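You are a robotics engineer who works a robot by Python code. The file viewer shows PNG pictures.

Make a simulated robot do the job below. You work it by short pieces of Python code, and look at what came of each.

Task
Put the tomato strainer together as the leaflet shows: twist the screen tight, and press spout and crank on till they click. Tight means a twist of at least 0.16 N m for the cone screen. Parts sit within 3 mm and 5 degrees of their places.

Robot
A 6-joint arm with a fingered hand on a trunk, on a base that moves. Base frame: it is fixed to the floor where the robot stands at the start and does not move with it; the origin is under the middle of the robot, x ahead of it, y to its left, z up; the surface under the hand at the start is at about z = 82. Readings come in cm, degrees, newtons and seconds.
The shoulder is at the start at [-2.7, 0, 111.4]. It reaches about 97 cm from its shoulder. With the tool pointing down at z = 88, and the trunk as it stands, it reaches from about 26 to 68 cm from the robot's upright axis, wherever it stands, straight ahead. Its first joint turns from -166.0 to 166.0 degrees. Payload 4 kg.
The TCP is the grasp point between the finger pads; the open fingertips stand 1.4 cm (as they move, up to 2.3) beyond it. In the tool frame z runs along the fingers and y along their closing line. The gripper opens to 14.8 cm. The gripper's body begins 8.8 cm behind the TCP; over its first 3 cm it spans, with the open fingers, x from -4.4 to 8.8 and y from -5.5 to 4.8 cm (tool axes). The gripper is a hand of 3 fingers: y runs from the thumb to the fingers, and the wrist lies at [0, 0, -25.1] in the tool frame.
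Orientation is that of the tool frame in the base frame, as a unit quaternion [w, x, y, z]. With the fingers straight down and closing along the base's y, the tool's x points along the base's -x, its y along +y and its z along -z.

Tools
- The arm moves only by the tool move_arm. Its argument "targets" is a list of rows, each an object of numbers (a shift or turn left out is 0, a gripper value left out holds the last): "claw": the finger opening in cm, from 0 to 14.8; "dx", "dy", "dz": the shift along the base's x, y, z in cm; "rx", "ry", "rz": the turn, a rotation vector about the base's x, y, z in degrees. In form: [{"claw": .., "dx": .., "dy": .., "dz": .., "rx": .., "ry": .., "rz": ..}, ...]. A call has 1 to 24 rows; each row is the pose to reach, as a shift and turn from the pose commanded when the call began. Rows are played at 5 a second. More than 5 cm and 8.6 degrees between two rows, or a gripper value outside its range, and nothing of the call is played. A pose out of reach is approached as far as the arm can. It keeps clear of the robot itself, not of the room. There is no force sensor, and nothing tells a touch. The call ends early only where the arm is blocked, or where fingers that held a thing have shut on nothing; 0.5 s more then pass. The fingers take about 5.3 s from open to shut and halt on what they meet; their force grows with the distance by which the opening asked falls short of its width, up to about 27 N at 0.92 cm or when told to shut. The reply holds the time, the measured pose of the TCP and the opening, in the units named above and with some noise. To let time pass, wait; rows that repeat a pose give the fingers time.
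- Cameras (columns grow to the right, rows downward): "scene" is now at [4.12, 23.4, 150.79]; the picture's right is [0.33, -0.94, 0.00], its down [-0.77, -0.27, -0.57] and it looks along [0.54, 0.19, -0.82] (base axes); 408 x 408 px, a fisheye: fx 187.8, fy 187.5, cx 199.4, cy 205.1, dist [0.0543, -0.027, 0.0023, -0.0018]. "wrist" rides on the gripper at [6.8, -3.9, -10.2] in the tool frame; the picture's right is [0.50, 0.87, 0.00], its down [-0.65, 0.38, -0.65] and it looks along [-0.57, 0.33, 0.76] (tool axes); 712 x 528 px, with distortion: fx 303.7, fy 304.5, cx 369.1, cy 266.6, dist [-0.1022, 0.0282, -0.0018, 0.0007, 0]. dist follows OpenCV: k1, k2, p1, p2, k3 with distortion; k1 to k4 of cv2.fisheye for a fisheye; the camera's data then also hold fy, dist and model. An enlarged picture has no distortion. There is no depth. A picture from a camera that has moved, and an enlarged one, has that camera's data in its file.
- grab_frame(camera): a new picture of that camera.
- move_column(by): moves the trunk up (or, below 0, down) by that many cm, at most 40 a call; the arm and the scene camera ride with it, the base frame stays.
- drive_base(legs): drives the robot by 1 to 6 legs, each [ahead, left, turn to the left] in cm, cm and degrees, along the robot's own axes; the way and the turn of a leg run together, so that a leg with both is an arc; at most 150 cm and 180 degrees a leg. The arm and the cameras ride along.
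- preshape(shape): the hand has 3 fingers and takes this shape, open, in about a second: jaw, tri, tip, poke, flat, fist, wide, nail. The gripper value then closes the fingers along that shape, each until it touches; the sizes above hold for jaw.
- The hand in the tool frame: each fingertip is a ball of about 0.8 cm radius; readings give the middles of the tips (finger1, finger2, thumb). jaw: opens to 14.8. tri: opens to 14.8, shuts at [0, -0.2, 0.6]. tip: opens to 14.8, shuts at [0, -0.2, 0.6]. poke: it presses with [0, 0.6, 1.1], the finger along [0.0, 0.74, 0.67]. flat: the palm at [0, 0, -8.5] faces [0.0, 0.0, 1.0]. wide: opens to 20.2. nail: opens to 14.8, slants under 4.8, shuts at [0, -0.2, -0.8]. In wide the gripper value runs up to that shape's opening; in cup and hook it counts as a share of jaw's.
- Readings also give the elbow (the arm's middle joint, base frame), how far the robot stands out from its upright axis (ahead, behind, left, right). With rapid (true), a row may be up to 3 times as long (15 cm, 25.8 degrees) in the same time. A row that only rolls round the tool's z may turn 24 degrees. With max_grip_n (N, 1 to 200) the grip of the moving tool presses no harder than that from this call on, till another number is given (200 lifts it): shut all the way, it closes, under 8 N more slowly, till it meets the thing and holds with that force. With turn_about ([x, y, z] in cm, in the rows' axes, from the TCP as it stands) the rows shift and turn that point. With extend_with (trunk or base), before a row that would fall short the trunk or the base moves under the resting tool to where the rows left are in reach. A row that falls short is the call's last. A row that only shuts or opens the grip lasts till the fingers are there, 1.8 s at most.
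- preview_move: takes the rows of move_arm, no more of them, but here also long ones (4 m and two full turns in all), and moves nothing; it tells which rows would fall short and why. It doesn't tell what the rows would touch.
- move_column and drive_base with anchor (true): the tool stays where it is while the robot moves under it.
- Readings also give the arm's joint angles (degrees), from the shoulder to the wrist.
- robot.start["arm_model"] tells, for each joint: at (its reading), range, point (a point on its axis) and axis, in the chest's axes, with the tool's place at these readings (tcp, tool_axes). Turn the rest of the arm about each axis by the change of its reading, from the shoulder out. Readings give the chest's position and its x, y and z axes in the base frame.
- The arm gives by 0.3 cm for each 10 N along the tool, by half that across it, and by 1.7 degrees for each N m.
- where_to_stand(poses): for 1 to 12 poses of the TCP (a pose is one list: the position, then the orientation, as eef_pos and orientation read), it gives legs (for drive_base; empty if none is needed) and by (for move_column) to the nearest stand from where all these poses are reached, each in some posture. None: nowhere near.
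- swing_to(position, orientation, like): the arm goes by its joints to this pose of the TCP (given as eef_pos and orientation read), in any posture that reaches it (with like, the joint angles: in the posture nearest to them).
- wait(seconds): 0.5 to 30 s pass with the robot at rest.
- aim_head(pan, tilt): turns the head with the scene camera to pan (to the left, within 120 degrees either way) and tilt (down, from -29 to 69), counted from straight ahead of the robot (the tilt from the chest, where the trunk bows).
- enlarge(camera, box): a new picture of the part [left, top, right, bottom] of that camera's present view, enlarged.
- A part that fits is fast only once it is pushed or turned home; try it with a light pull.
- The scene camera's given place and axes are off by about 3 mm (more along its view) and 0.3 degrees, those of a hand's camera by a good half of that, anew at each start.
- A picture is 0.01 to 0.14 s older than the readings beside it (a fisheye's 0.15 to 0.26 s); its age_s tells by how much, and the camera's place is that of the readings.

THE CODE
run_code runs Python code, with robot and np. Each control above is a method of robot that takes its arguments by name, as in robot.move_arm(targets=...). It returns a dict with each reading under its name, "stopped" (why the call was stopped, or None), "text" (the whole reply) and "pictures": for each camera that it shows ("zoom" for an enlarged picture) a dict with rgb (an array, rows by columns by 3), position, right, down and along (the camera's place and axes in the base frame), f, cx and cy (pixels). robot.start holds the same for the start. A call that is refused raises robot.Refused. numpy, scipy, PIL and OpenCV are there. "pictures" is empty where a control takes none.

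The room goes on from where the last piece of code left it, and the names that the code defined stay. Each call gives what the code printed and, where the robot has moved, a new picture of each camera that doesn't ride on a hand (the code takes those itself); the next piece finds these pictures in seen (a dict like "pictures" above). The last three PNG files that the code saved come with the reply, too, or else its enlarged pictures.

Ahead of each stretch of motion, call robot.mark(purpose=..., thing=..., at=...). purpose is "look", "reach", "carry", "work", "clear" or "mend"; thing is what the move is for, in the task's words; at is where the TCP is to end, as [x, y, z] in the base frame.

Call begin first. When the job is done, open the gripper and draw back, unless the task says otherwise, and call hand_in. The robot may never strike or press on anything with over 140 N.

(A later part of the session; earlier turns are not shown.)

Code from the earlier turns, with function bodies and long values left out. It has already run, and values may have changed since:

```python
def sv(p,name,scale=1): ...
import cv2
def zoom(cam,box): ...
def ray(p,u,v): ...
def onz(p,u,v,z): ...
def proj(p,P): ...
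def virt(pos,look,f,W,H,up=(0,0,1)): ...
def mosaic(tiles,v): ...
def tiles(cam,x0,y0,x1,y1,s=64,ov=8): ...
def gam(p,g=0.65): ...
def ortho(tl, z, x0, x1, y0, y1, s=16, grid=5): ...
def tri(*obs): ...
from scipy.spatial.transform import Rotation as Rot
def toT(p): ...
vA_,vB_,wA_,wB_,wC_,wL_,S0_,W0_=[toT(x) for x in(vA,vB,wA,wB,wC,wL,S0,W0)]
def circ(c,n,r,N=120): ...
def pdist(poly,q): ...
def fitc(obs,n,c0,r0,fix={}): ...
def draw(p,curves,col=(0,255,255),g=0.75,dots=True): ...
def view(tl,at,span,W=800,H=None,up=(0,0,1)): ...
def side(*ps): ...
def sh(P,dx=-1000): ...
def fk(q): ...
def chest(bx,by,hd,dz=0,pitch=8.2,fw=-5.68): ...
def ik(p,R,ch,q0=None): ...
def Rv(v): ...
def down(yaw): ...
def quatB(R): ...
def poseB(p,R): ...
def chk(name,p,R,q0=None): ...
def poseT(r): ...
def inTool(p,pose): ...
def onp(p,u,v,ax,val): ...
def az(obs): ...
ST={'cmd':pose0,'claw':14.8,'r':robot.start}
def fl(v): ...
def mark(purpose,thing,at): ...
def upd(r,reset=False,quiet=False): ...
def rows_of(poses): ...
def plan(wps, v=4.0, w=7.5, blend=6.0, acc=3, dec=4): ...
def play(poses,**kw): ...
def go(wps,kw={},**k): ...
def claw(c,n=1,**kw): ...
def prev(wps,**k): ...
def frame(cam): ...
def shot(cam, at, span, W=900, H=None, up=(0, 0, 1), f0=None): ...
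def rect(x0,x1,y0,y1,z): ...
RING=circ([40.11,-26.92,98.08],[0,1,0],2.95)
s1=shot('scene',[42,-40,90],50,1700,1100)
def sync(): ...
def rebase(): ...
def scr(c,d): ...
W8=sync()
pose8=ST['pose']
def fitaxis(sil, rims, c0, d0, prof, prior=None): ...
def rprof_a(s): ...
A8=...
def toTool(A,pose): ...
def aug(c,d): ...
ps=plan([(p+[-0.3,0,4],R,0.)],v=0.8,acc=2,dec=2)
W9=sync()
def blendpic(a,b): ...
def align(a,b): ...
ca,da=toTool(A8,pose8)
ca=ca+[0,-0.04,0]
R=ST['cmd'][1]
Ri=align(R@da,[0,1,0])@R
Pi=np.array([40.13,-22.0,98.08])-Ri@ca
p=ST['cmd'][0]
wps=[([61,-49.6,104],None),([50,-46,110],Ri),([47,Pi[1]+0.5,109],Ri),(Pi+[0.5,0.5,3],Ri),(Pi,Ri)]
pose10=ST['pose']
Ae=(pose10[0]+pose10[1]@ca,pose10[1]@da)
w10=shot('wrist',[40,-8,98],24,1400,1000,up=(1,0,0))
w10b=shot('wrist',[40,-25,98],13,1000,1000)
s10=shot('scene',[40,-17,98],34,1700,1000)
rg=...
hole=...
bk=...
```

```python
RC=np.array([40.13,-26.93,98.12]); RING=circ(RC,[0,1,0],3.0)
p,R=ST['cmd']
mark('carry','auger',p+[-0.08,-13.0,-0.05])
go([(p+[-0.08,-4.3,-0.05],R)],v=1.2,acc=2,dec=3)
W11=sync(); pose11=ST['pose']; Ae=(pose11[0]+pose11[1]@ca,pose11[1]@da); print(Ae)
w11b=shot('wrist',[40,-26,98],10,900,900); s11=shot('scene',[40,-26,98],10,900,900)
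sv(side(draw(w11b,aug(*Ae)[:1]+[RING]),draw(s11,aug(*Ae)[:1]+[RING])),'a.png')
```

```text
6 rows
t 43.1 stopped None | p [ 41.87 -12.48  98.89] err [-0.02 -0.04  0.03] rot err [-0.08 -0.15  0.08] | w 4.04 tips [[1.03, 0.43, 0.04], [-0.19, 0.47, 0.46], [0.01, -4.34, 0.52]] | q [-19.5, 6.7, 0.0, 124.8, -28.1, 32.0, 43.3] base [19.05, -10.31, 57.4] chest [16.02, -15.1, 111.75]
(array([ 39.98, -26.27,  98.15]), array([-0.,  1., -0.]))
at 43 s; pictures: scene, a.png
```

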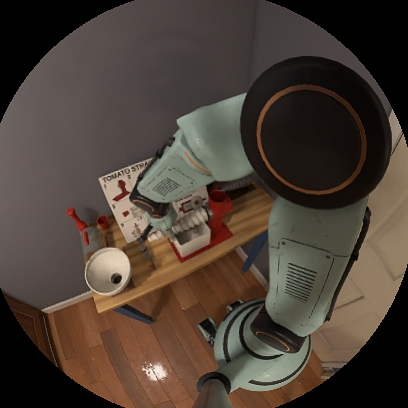

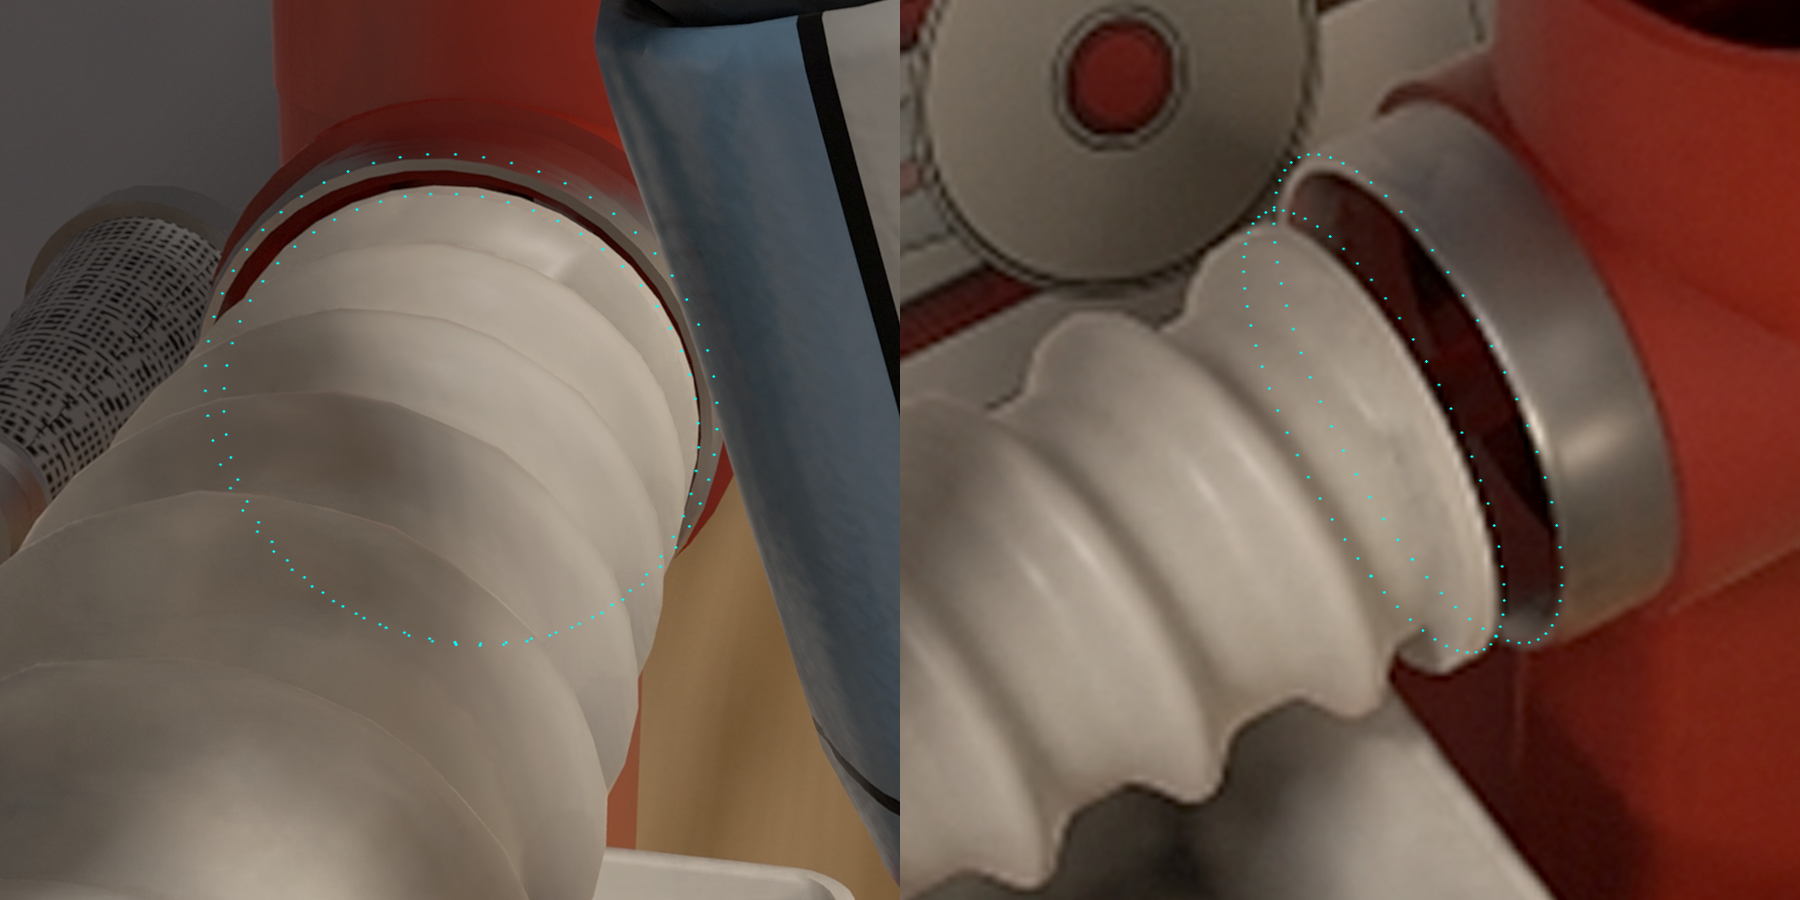

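```python
e1=fitc([(w11b,[(300,232),(350,200),(430,186),(510,194),(580,222),(640,272),(685,345),(699,420)]),(s11,[(380,229),(420,251),(470,305),(520,380),(565,470),(595,560),(598,620),(578,653)])],[0,1,0],Ae[0],2.71); print(e1)
e2=fitc([(w11b,[(212,318),(240,262),(290,208),(350,175),(430,160),(510,168),(590,200),(655,255),(723,440),(705,510)]),(s11,[(379,205),(392,171),(420,160),(470,186),(530,250),(590,340),(638,445),(660,545),(655,620),(625,647)])],[0,1,0],RC,3.0); print(e2)
sv(side(draw(w11b,[circ(e1[0][:3],[0,1,0],e1[0][3]),circ(e2[0][:3],[0,1,0],e2[0][3])]),draw(s11,[circ(e1[0][:3],[0,1,0],e1[0][3]),circ(e2[0][:3],[0,1,0],e2[0][3])])),'a.png')
```

```text
(array([ 39.9 , -26.05,  98.26,   2.73]), 4.818735765880742)
(array([ 40.1 , -26.94,  98.05,   3.02]), 2.2433702756220493)
at 43 s; pictures: a.png
```

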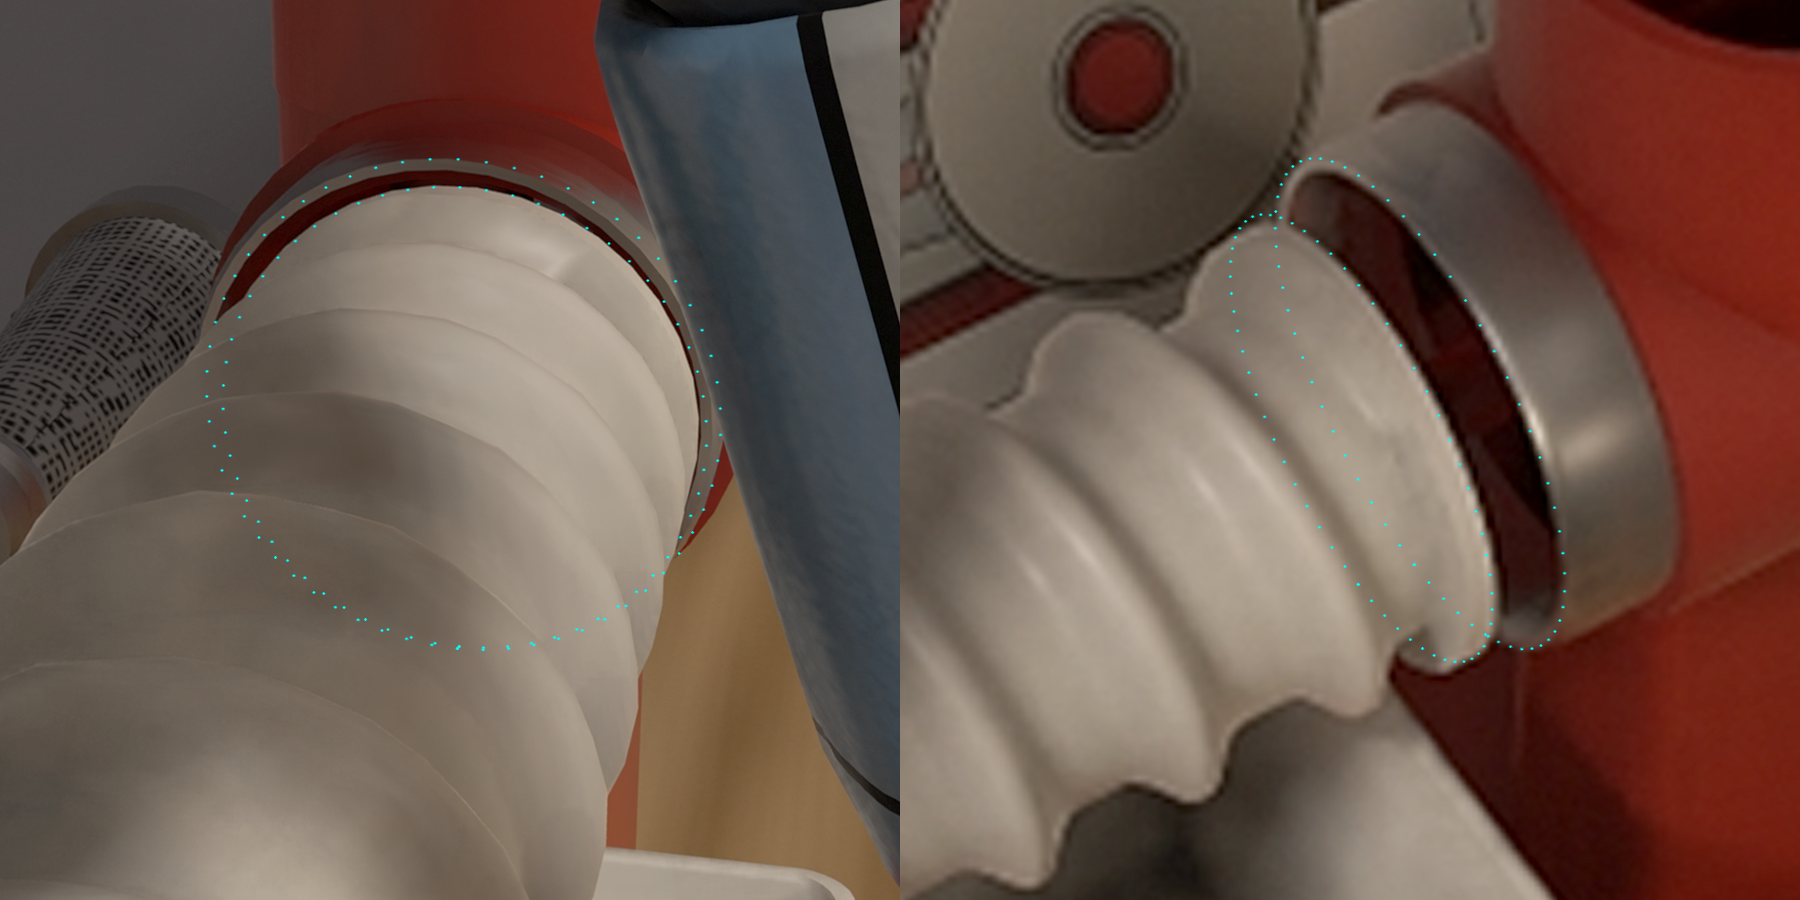

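```python
p,R=ST['cmd']
go([(p+[0.17,-0.4,-0.14],R),(p+[0.15,-8.4,-0.12],R)],v=0.8,acc=4,dec=3,blend=0.2)
W12=sync(); pose12=ST['pose']; Ae=(pose12[0]+pose12[1]@ca,pose12[1]@da); print(Ae)
sv(blendpic(W11,W12),'a.png',2)
s12=shot('scene',[40,-28,99],26,1300,900); sv(draw(s12,aug(*Ae)),'b.png')
```

```text
14 rows
t 46.3 stopped None | p [ 42.03 -20.86  98.79] err [-0.   -0.02  0.05] rot err [-0.08 -0.15  0.08] | w 4.04 tips [[1.03, 0.43, 0.04], [-0.19, 0.47, 0.46], [0.01, -4.34, 0.52]] | q [-6.3, 4.5, 0.0, 127.7, -21.7, 27.2, 25.7] base [19.05, -10.31, 57.4] chest [16.02, -15.09, 111.75]
(array([ 40.4 , -34.81,  98.08]), array([-0.,  1., -0.]))
at 46 s; pictures: scene, a.png, b.png
```

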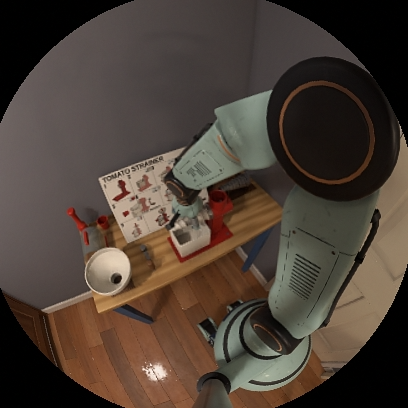

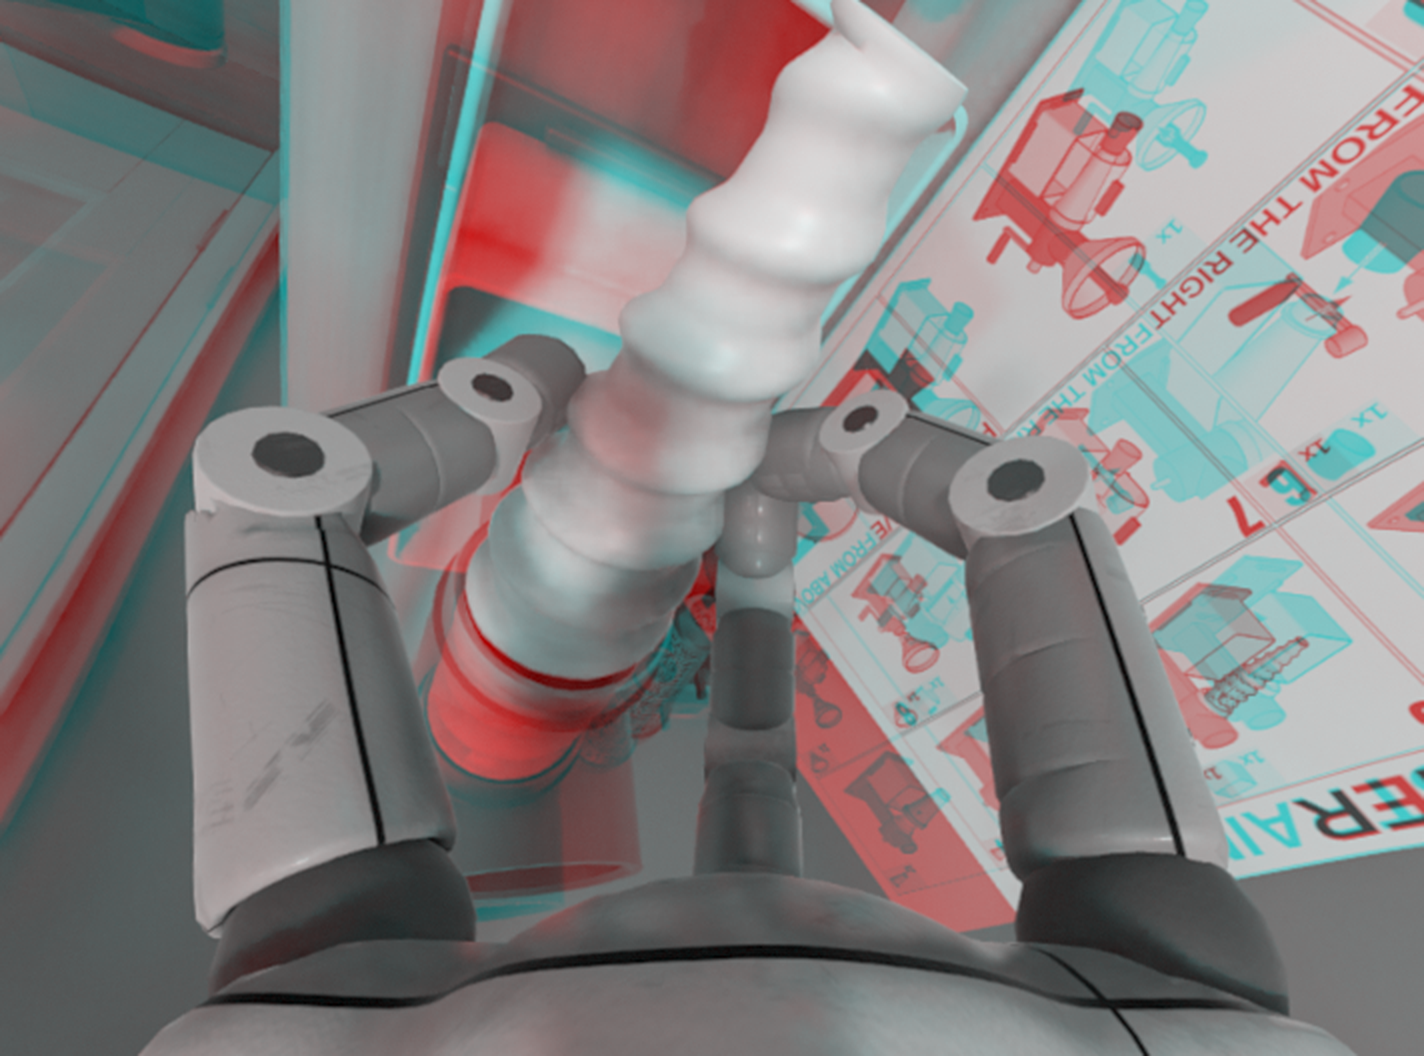

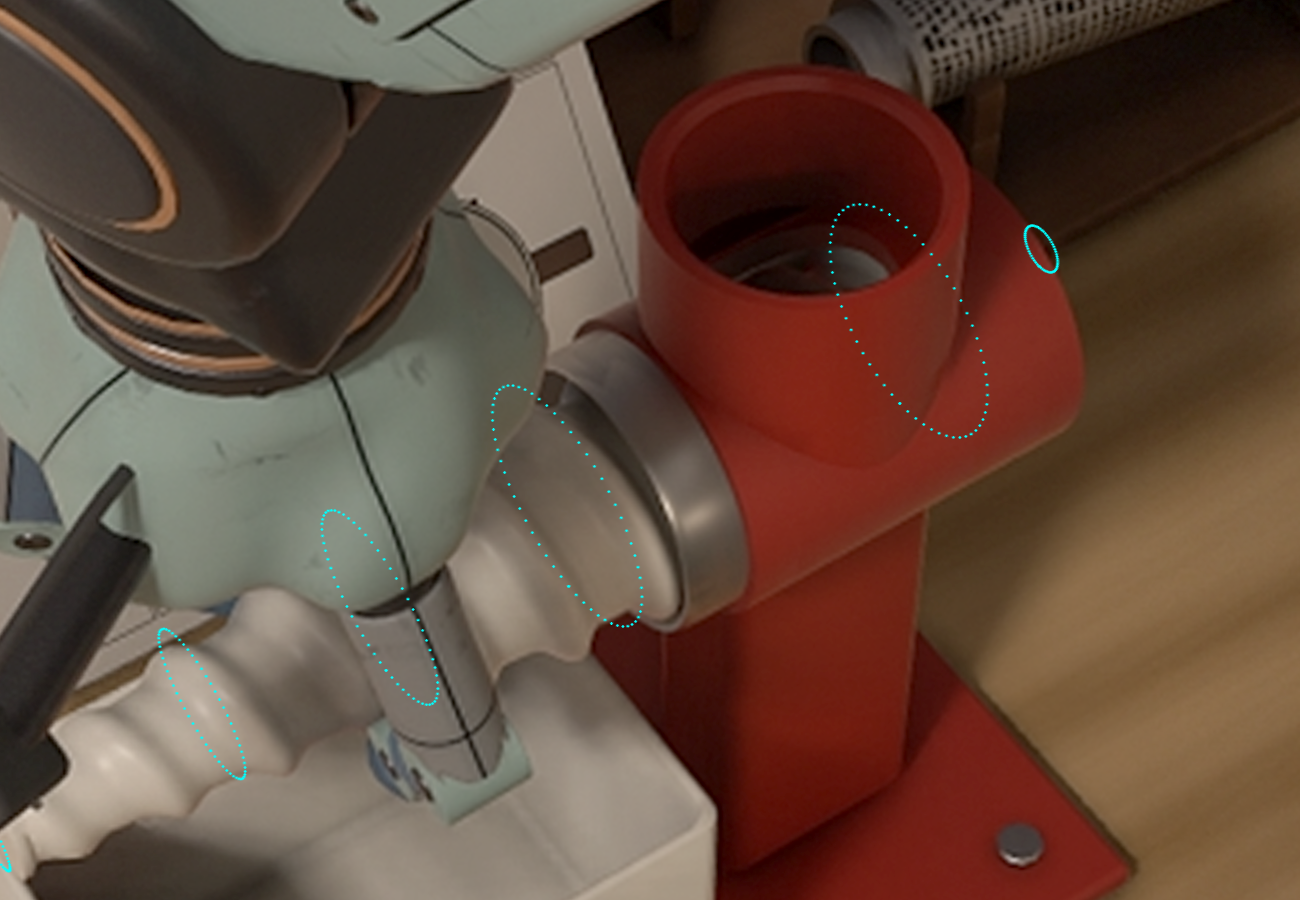

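```python
p,R=ST['cmd']
mark('work','auger',p+[0,-1.4,0])
go([(p+[0,-1.4,0],R)],v=0.4,acc=1,dec=2)
W13=sync(); pose13=ST['pose']; Ae=(pose13[0]+pose13[1]@ca,pose13[1]@da); print(Ae)
sv(blendpic(W12,W13),'a.png',2)
s13=shot('scene',[40,-28,99],26,1300,900); sv(draw(s13,aug(*Ae)),'b.png')
```

```text
5 rows
t 47.6 stopped None | p [ 41.93 -21.79  98.78] err [-0.11  0.45  0.04] rot err [-0.05 -0.16 -0.13] | w 4.05 tips [[1.03, 0.43, 0.04], [-0.19, 0.47, 0.46], [0.01, -4.34, 0.52]] | q [-4.4, 4.5, 0.0, 128.0, -20.4, 26.3, 23.2] base [19.04, -10.3, 57.4] chest [15.92, -15.13, 111.8]
(array([ 40.26, -35.72,  97.81]), array([0., 1., 0.]))
at 48 s; pictures: scene, a.png, b.png
```

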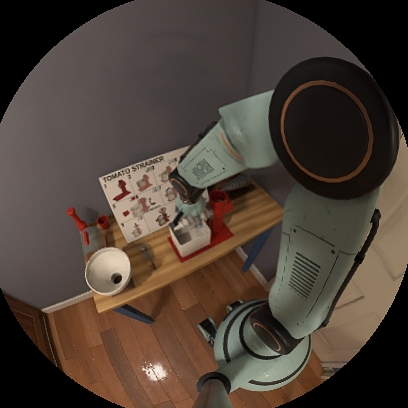

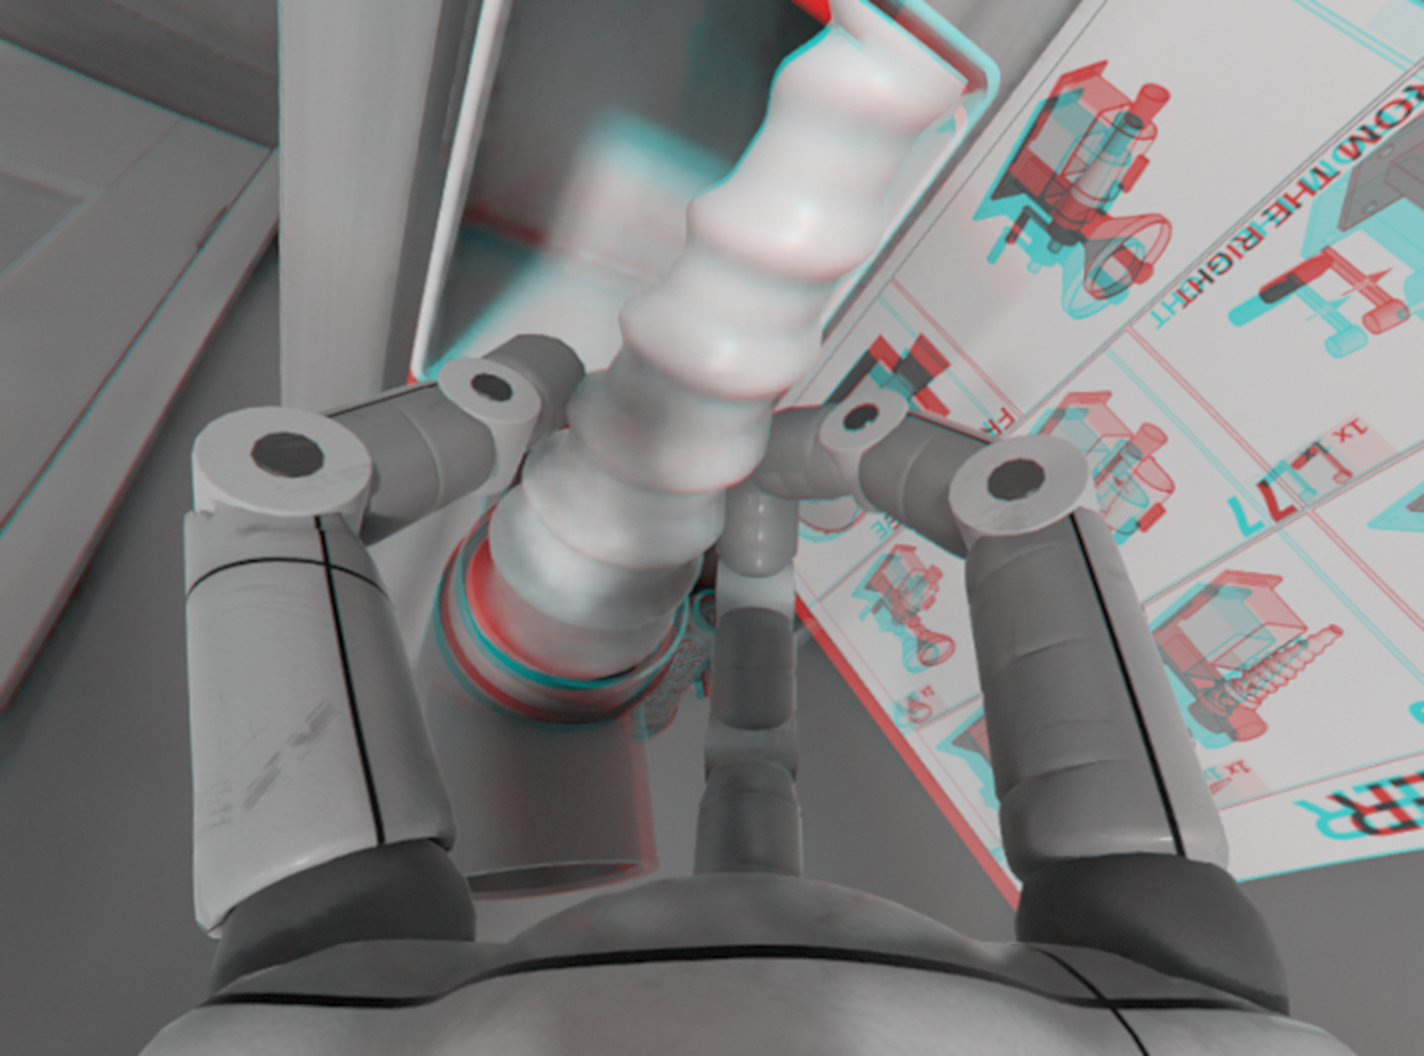

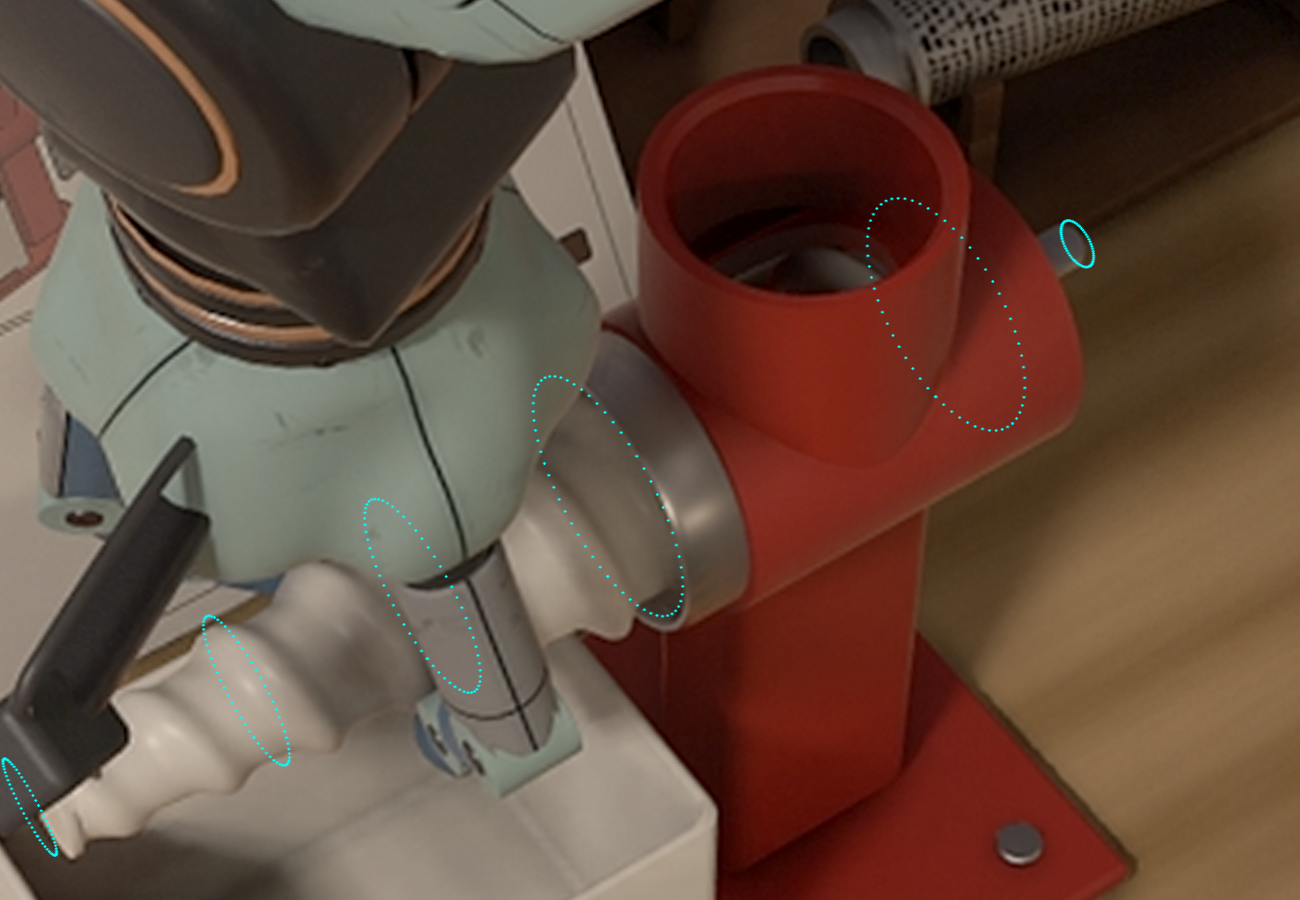

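```python
p,R=ST['cmd']
mark('clear','auger',p+[0,1.5,8])
play([(p+[0,0.2,0],R,None),(p+[0,0.4,0],R,None)]); p,R=ST['cmd']
claw(8.6)
Rs=Rv([0,-10,0])@down(-90)
SX=np.array([55.35,-52.5,87.25]); Ps=SX+Rs@[0,2.6,-0.45]
wps=[(p-R[:,2]*4+[-0.4,0.4,0],R,9.5),(p+[0,1.5,14],R,11.6),([53,-49,111],Rs,11.6),(Ps-Rs[:,2]*12,Rs,11.6),(Ps-Rs[:,2]*6,Rs,11.6)]
mark('reach','screen',Ps)
go(wps,v=4.2,acc=4)
W14=sync(); pose14=ST['pose']; w14=shot('wrist',[55.5,-51,87],24,1400,1000,up=(1,0,0)); sv(gam(w14,0.6),'a.png')
s14=shot('scene',[40,-26,99],34,1500,900); sv(draw(s14,aug([40.13,-35.65,98.1],[0,1,0])),'b.png')
```

```text
t 48.3 stopped None | p [ 42.04 -21.79  98.83] err [0.01 0.05 0.09] rot err [-0.15  0.07  0.06] | w 4.03 tips [[1.03, 0.43, 0.04], [-0.19, 0.47, 0.46], [0.01, -4.34, 0.52]] | q [-4.8, 4.5, 0.0, 128.0, -20.9, 26.5, 23.9] base [19.06, -10.31, 57.4] chest [16.14, -15.11, 111.79]
t 50.0 stopped None | p [ 41.9  -21.93  98.77] err [-0.14 -0.09  0.03] rot err [-0.15  0.07  0.06] | w 8.82 tips [[4.53, 2.53, 0.57], [-4.39, 2.65, 0.65], [-0.1, -5.09, 0.62]] | q [-4.7, 4.4, 0.0, 128.0, -20.8, 26.4, 23.7] base [19.05, -10.31, 57.4] chest [16.13, -15.13, 111.78]
18 rows
t 54.1 stopped None | p [ 56.86 -52.38  94.31] err [0.07 0.12 0.26] rot err [-0.   -0.16 -0.06] | w 11.5 tips [[5.65, 3.35, 0.53], [-5.71, 3.29, 0.62], [-0.07, -6.61, 0.62]] | q [30.9, 40.6, 0.0, 73.8, 12.1, 50.1, -37.1] base [19.05, -10.31, 57.4] chest [16.12, -15.13, 111.79]
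at 54 s; pictures: scene, a.png, b.png
```

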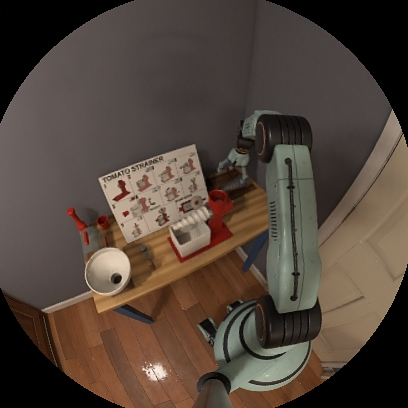

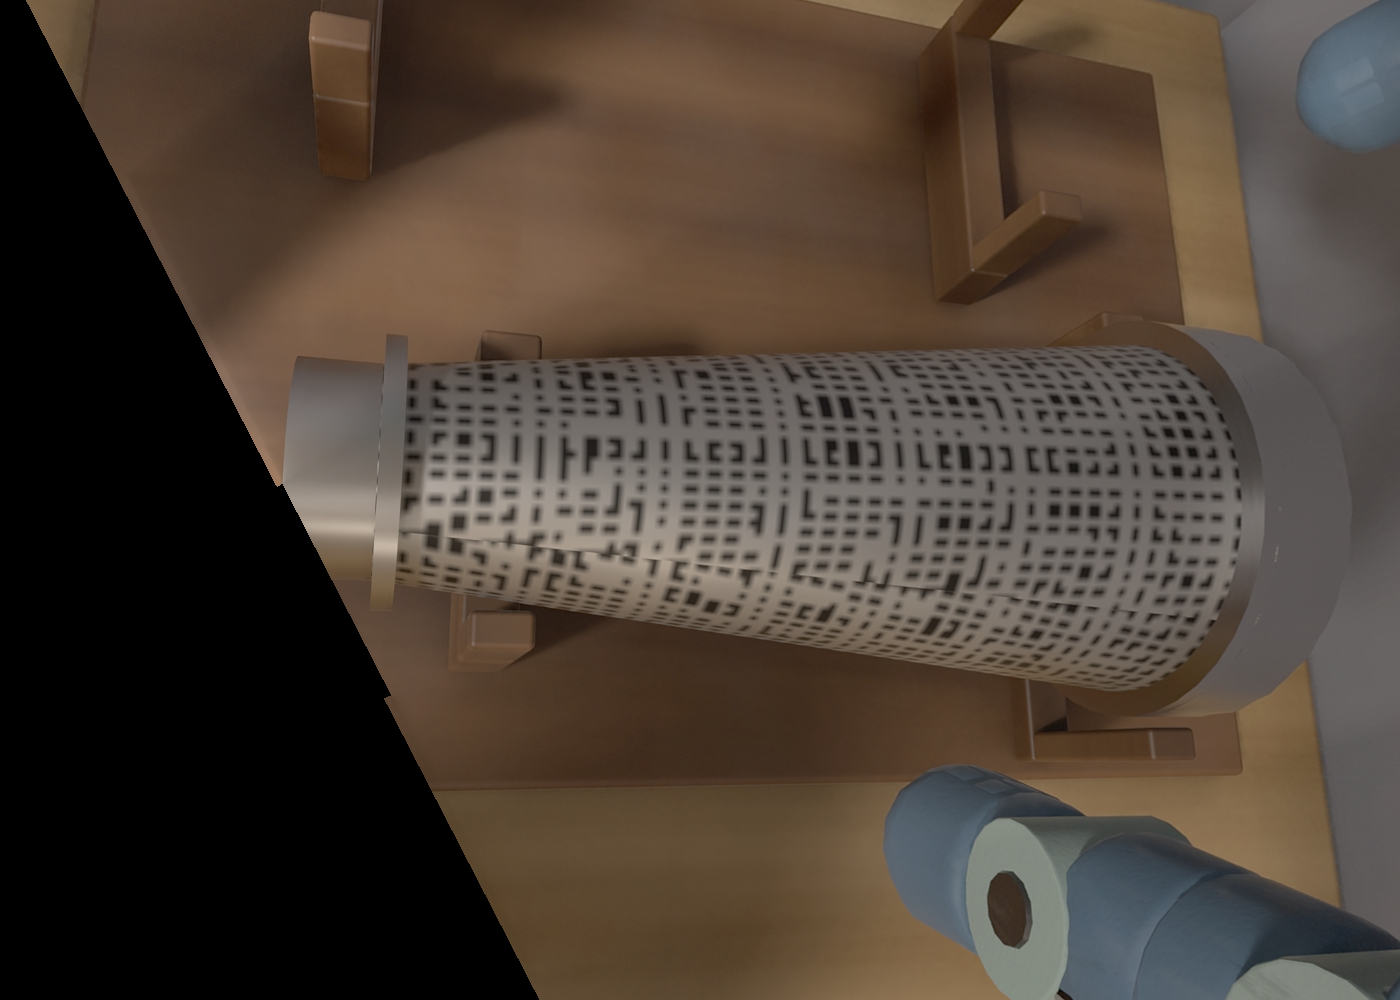

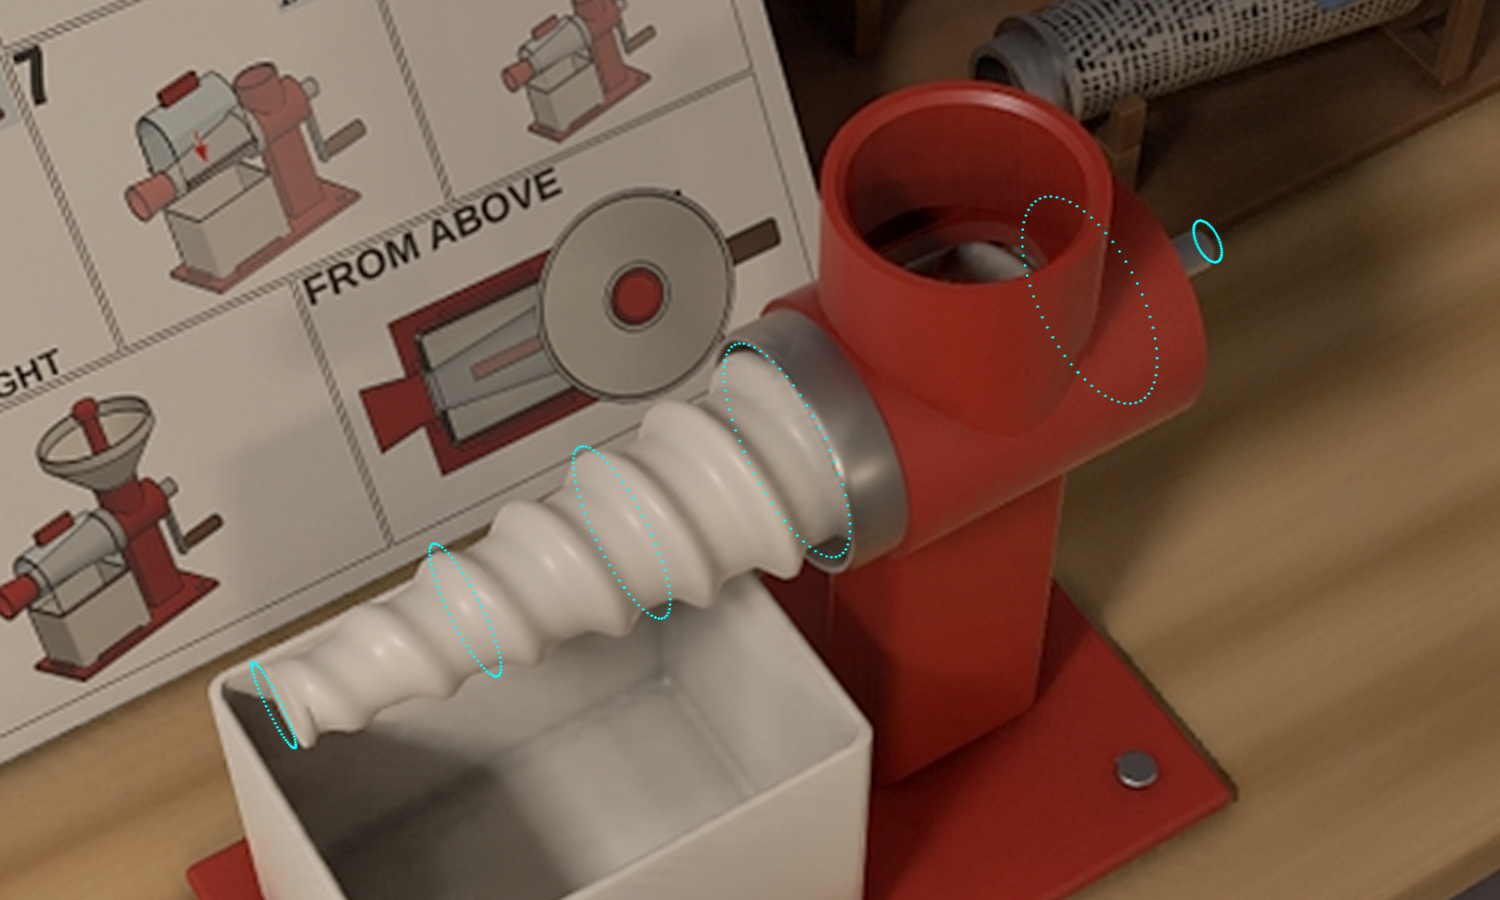

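```python
zf={2:87.27}
for nm,P,y,r0 in [('tip',[(297,357),(289,400),(284,450),(283,483)],-44.3,1.66),('flange L',[(387,336),(381,400),(377,480),(373,560),(371,609)],-45.8,2.05),('flange R',[(407,338),(406,400),(403,480),(397,560),(391,610)],-46.1,2.05),('cone/collar',[(1150,348),(1195,375),(1228,440),(1242,520),(1232,600),(1195,660),(1140,689)],-58.8,3.1),('collar near',[(1098,331),(1140,320),(1190,336),(1235,390),(1262,470),(1263,560),(1240,640),(1190,698),(1130,716),(1075,697)],-58.8,3.65),('collar far',[(1260,342),(1305,385),(1338,450),(1352,530),(1342,605),(1308,668),(1260,703)],-60.4,3.65)]:
    print(nm,fitc([(w14,P)],[0,1,0],[55.4,y,87.27],r0,zf if nm!='tip' else {2:87.27,0:55.33}))
sv(ortho(w14['tiles'],87.27,49,66,-64,-42,60,1),'b.png')
print(pose14[0])
```

```text
tip (array([      55.33,   956143.68,       87.27, 11392714.08]), 2.4546108891918648)
flange L (array([ 130.93,  -46.83,   87.27, -225.76]), 1.3792315769987937)
flange R (array([1155.4 ,  -65.77,   87.27, 1498.89]), 1.8719898496097631)
cone/collar (array([ 55.61, -59.12,  87.27,   3.28]), 3.2325770655350516)
collar near (array([ 55.66, -59.17,  87.27,   3.73]), 3.467165336956206)
collar far (array([ 55.57, -60.83,  87.27,   3.76]), 3.3190124330582913)
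[ 56.84 -52.53  94.34]
at 54 s; pictures: b.png
```

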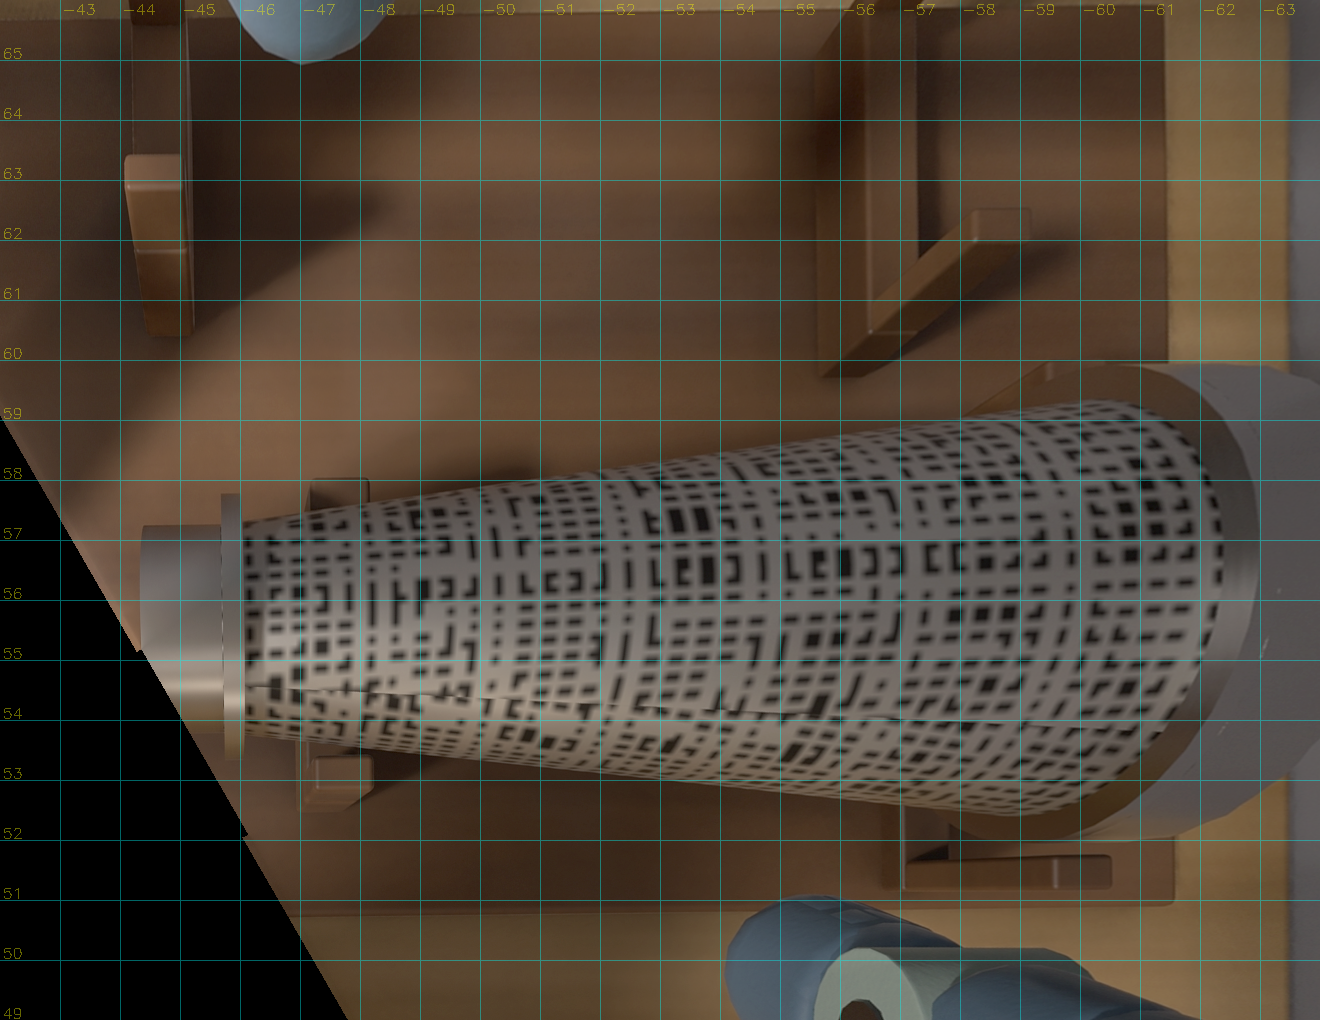

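```python
Rs=Rv([0,0,0.8])@Rv([0,-10,0])@down(-90)
SX=np.array([55.53,-52.6,87.27]); Ps=SX+Rs@[0,2.6,-0.42]
mark('reach','screen',Ps)
go([(Ps-Rs[:,2]*3,Rs,11.3),(Ps,Rs,11.3)],v=1.8)
claw(0,2,max_grip_n=14)
W15=sync(); pose15=ST['pose']; w15=shot('wrist',[55.5,-50,87],26,1400,1000,up=(1,0,0)); sv(gam(w15,0.6),'a.png'); sv(gam(W15),'b.png',2)
```

```text
6 rows
t 55.5 stopped None | p [ 57.95 -52.6   88.2 ] err [-0.07 -0.03  0.06] rot err [-0.12 -0.06  0.08] | w 11.07 tips [[5.6, 3.16, 0.56], [-5.55, 3.22, 0.62], [-0.05, -6.47, 0.56]] | q [30.1, 47.4, 0.0, 71.4, 12.8, 46.0, -38.3] base [19.05, -10.31, 57.4] chest [16.13, -15.13, 111.78]
t 60.7 stopped None | p [ 57.97 -52.61  88.17] err [-0.05 -0.05  0.03] rot err [ 0.04 -0.13 -0.02] | w 4.56 tips [[0.46, 0.33, 0.45], [-0.48, 0.39, 0.62], [0.0, -5.51, 0.55]] | q [30.1, 47.4, 0.0, 71.4, 12.8, 46.0, -38.2] base [19.05, -10.31, 57.4] chest [16.13, -15.13, 111.78]
at 61 s; pictures: scene, a.png, b.png
```

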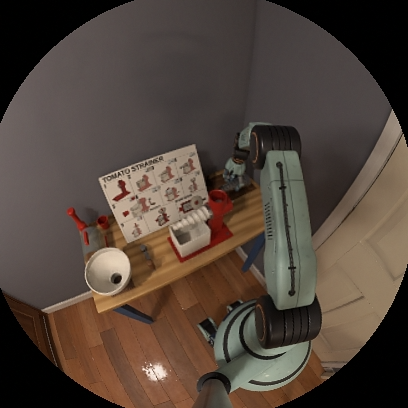

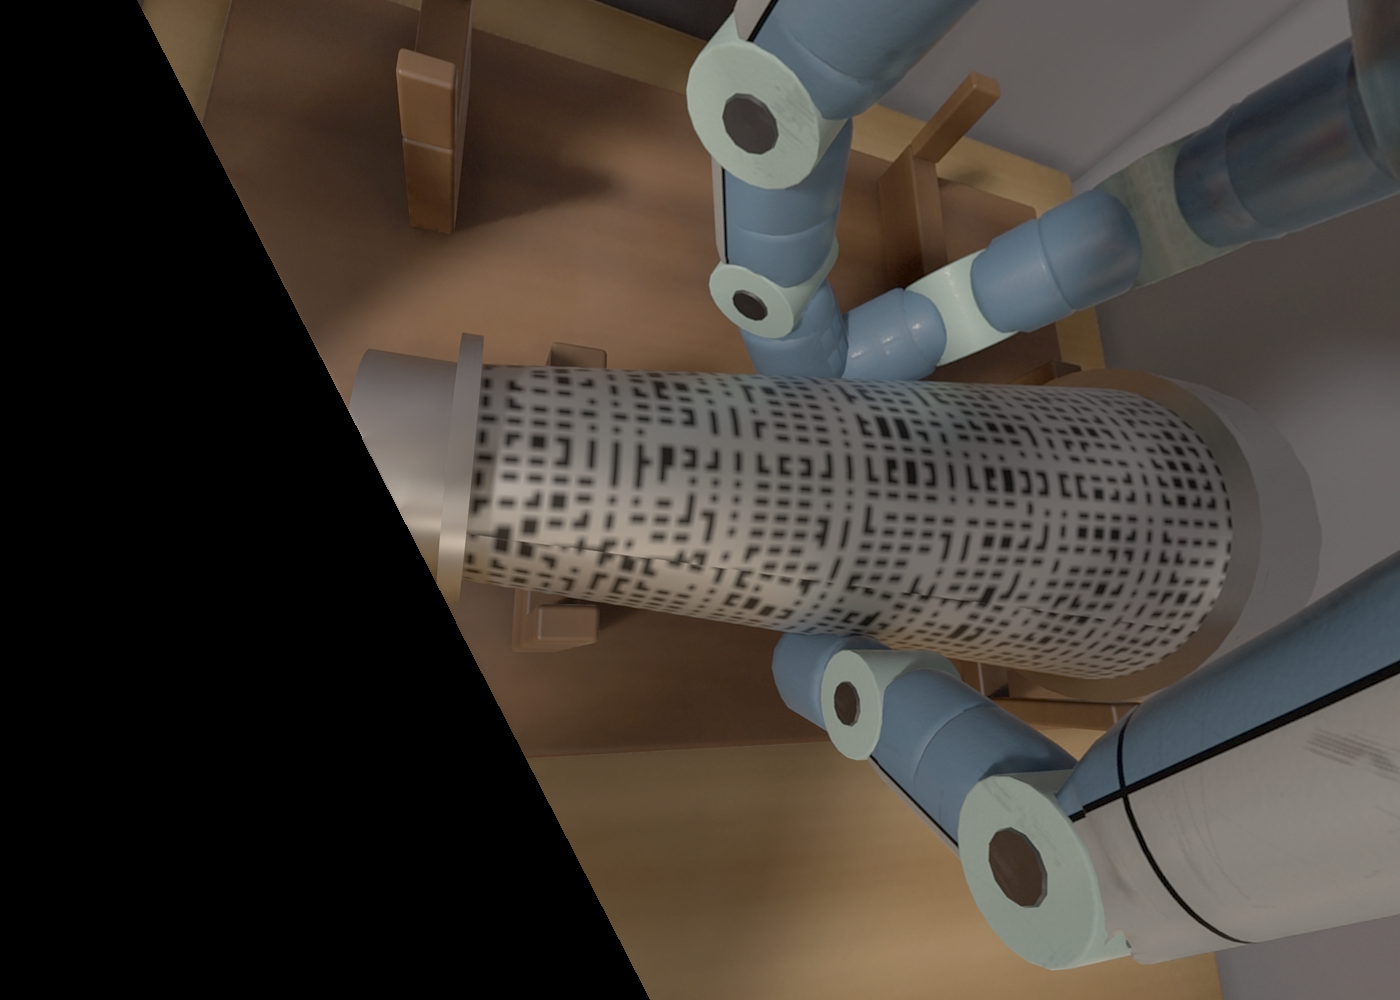

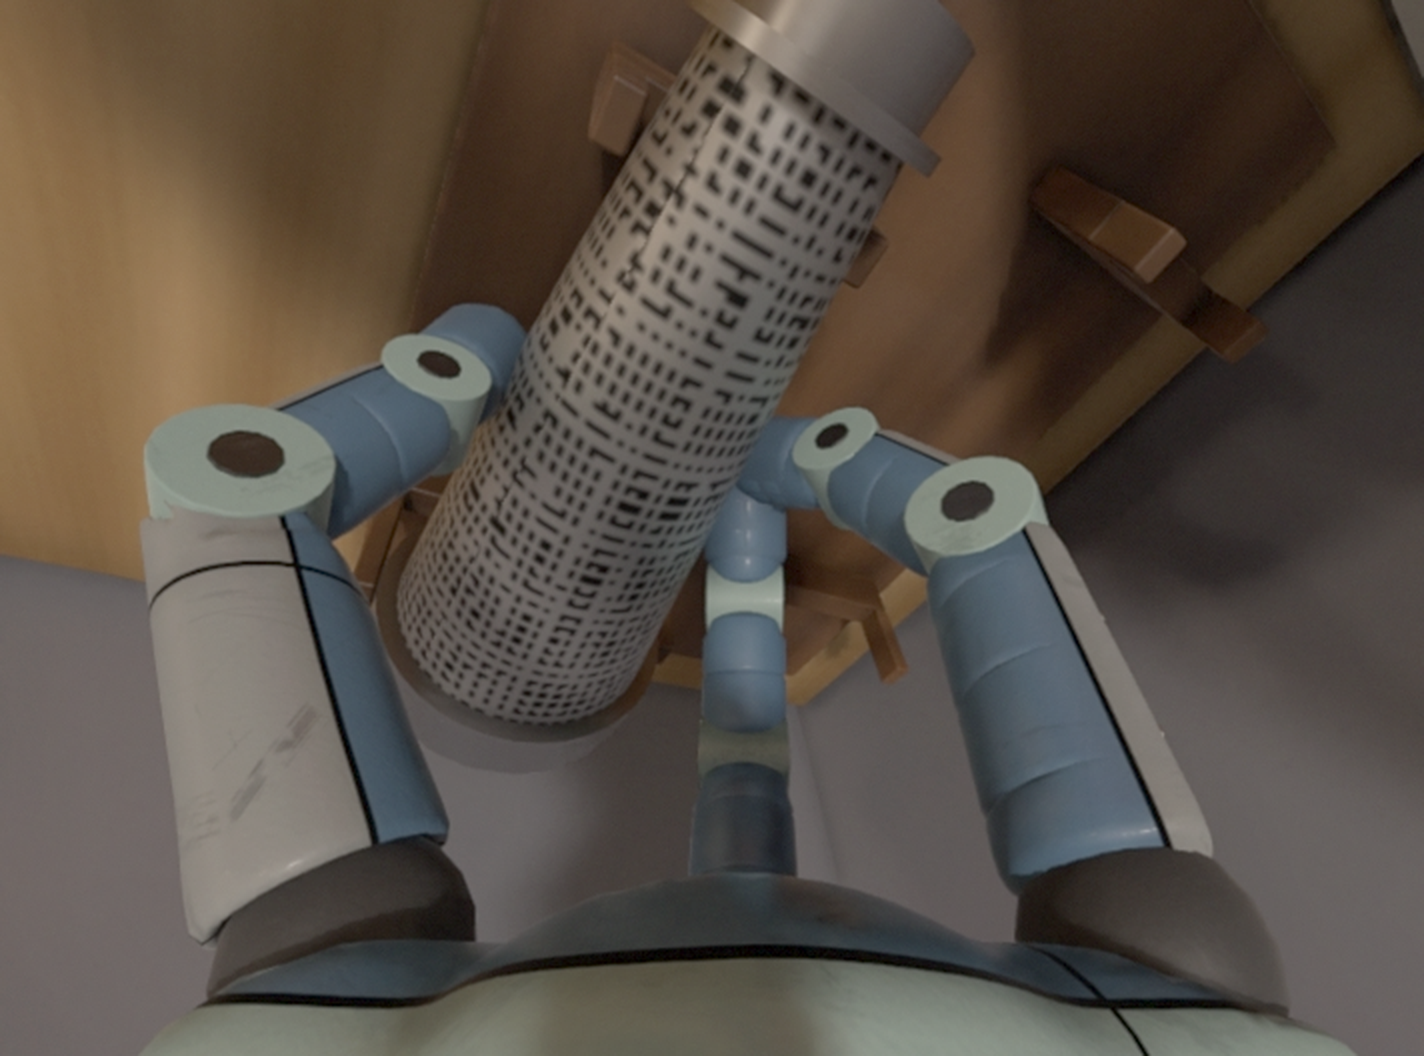

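```python
p,R=ST['cmd']
mark('carry','screen',p+[-0.5,0,8])
play(plan([(p+[0,0,4],R,0.),(p+[-0.8,0,8],R,0.)],v=1.6,acc=4,dec=2),max_grip_n=200)
W16=sync(); pose16=ST['pose']; sv(blendpic(W15,W16),'a.png',2)
def tshot(at,span,W,H,up=(0,1,0)):
    P,Rr=ST['pose']; return shot('wrist',P+Rr@np.array(at,float),span,W,H,up=Rr@np.array(up,float))
w16=tshot([2.3,-2.6,0.4],21,1400,800); sv(gam(w16,0.6),'b.png')
```

```text
t 62.7 stopped None | p [ 57.33 -52.67  96.21] err [ 0.11 -0.1   0.07] rot err [-0.04 -0.27 -0.03] | w 4.42 tips [[0.46, 0.33, 0.45], [-0.52, 0.41, 0.56], [-0.01, -5.38, 0.48]] | q [31.0, 40.1, 0.0, 71.4, 11.8, 53.3, -37.3] base [19.05, -10.31, 57.4] chest [16.14, -15.13, 111.78]
at 63 s; pictures: scene, a.png, b.png
```

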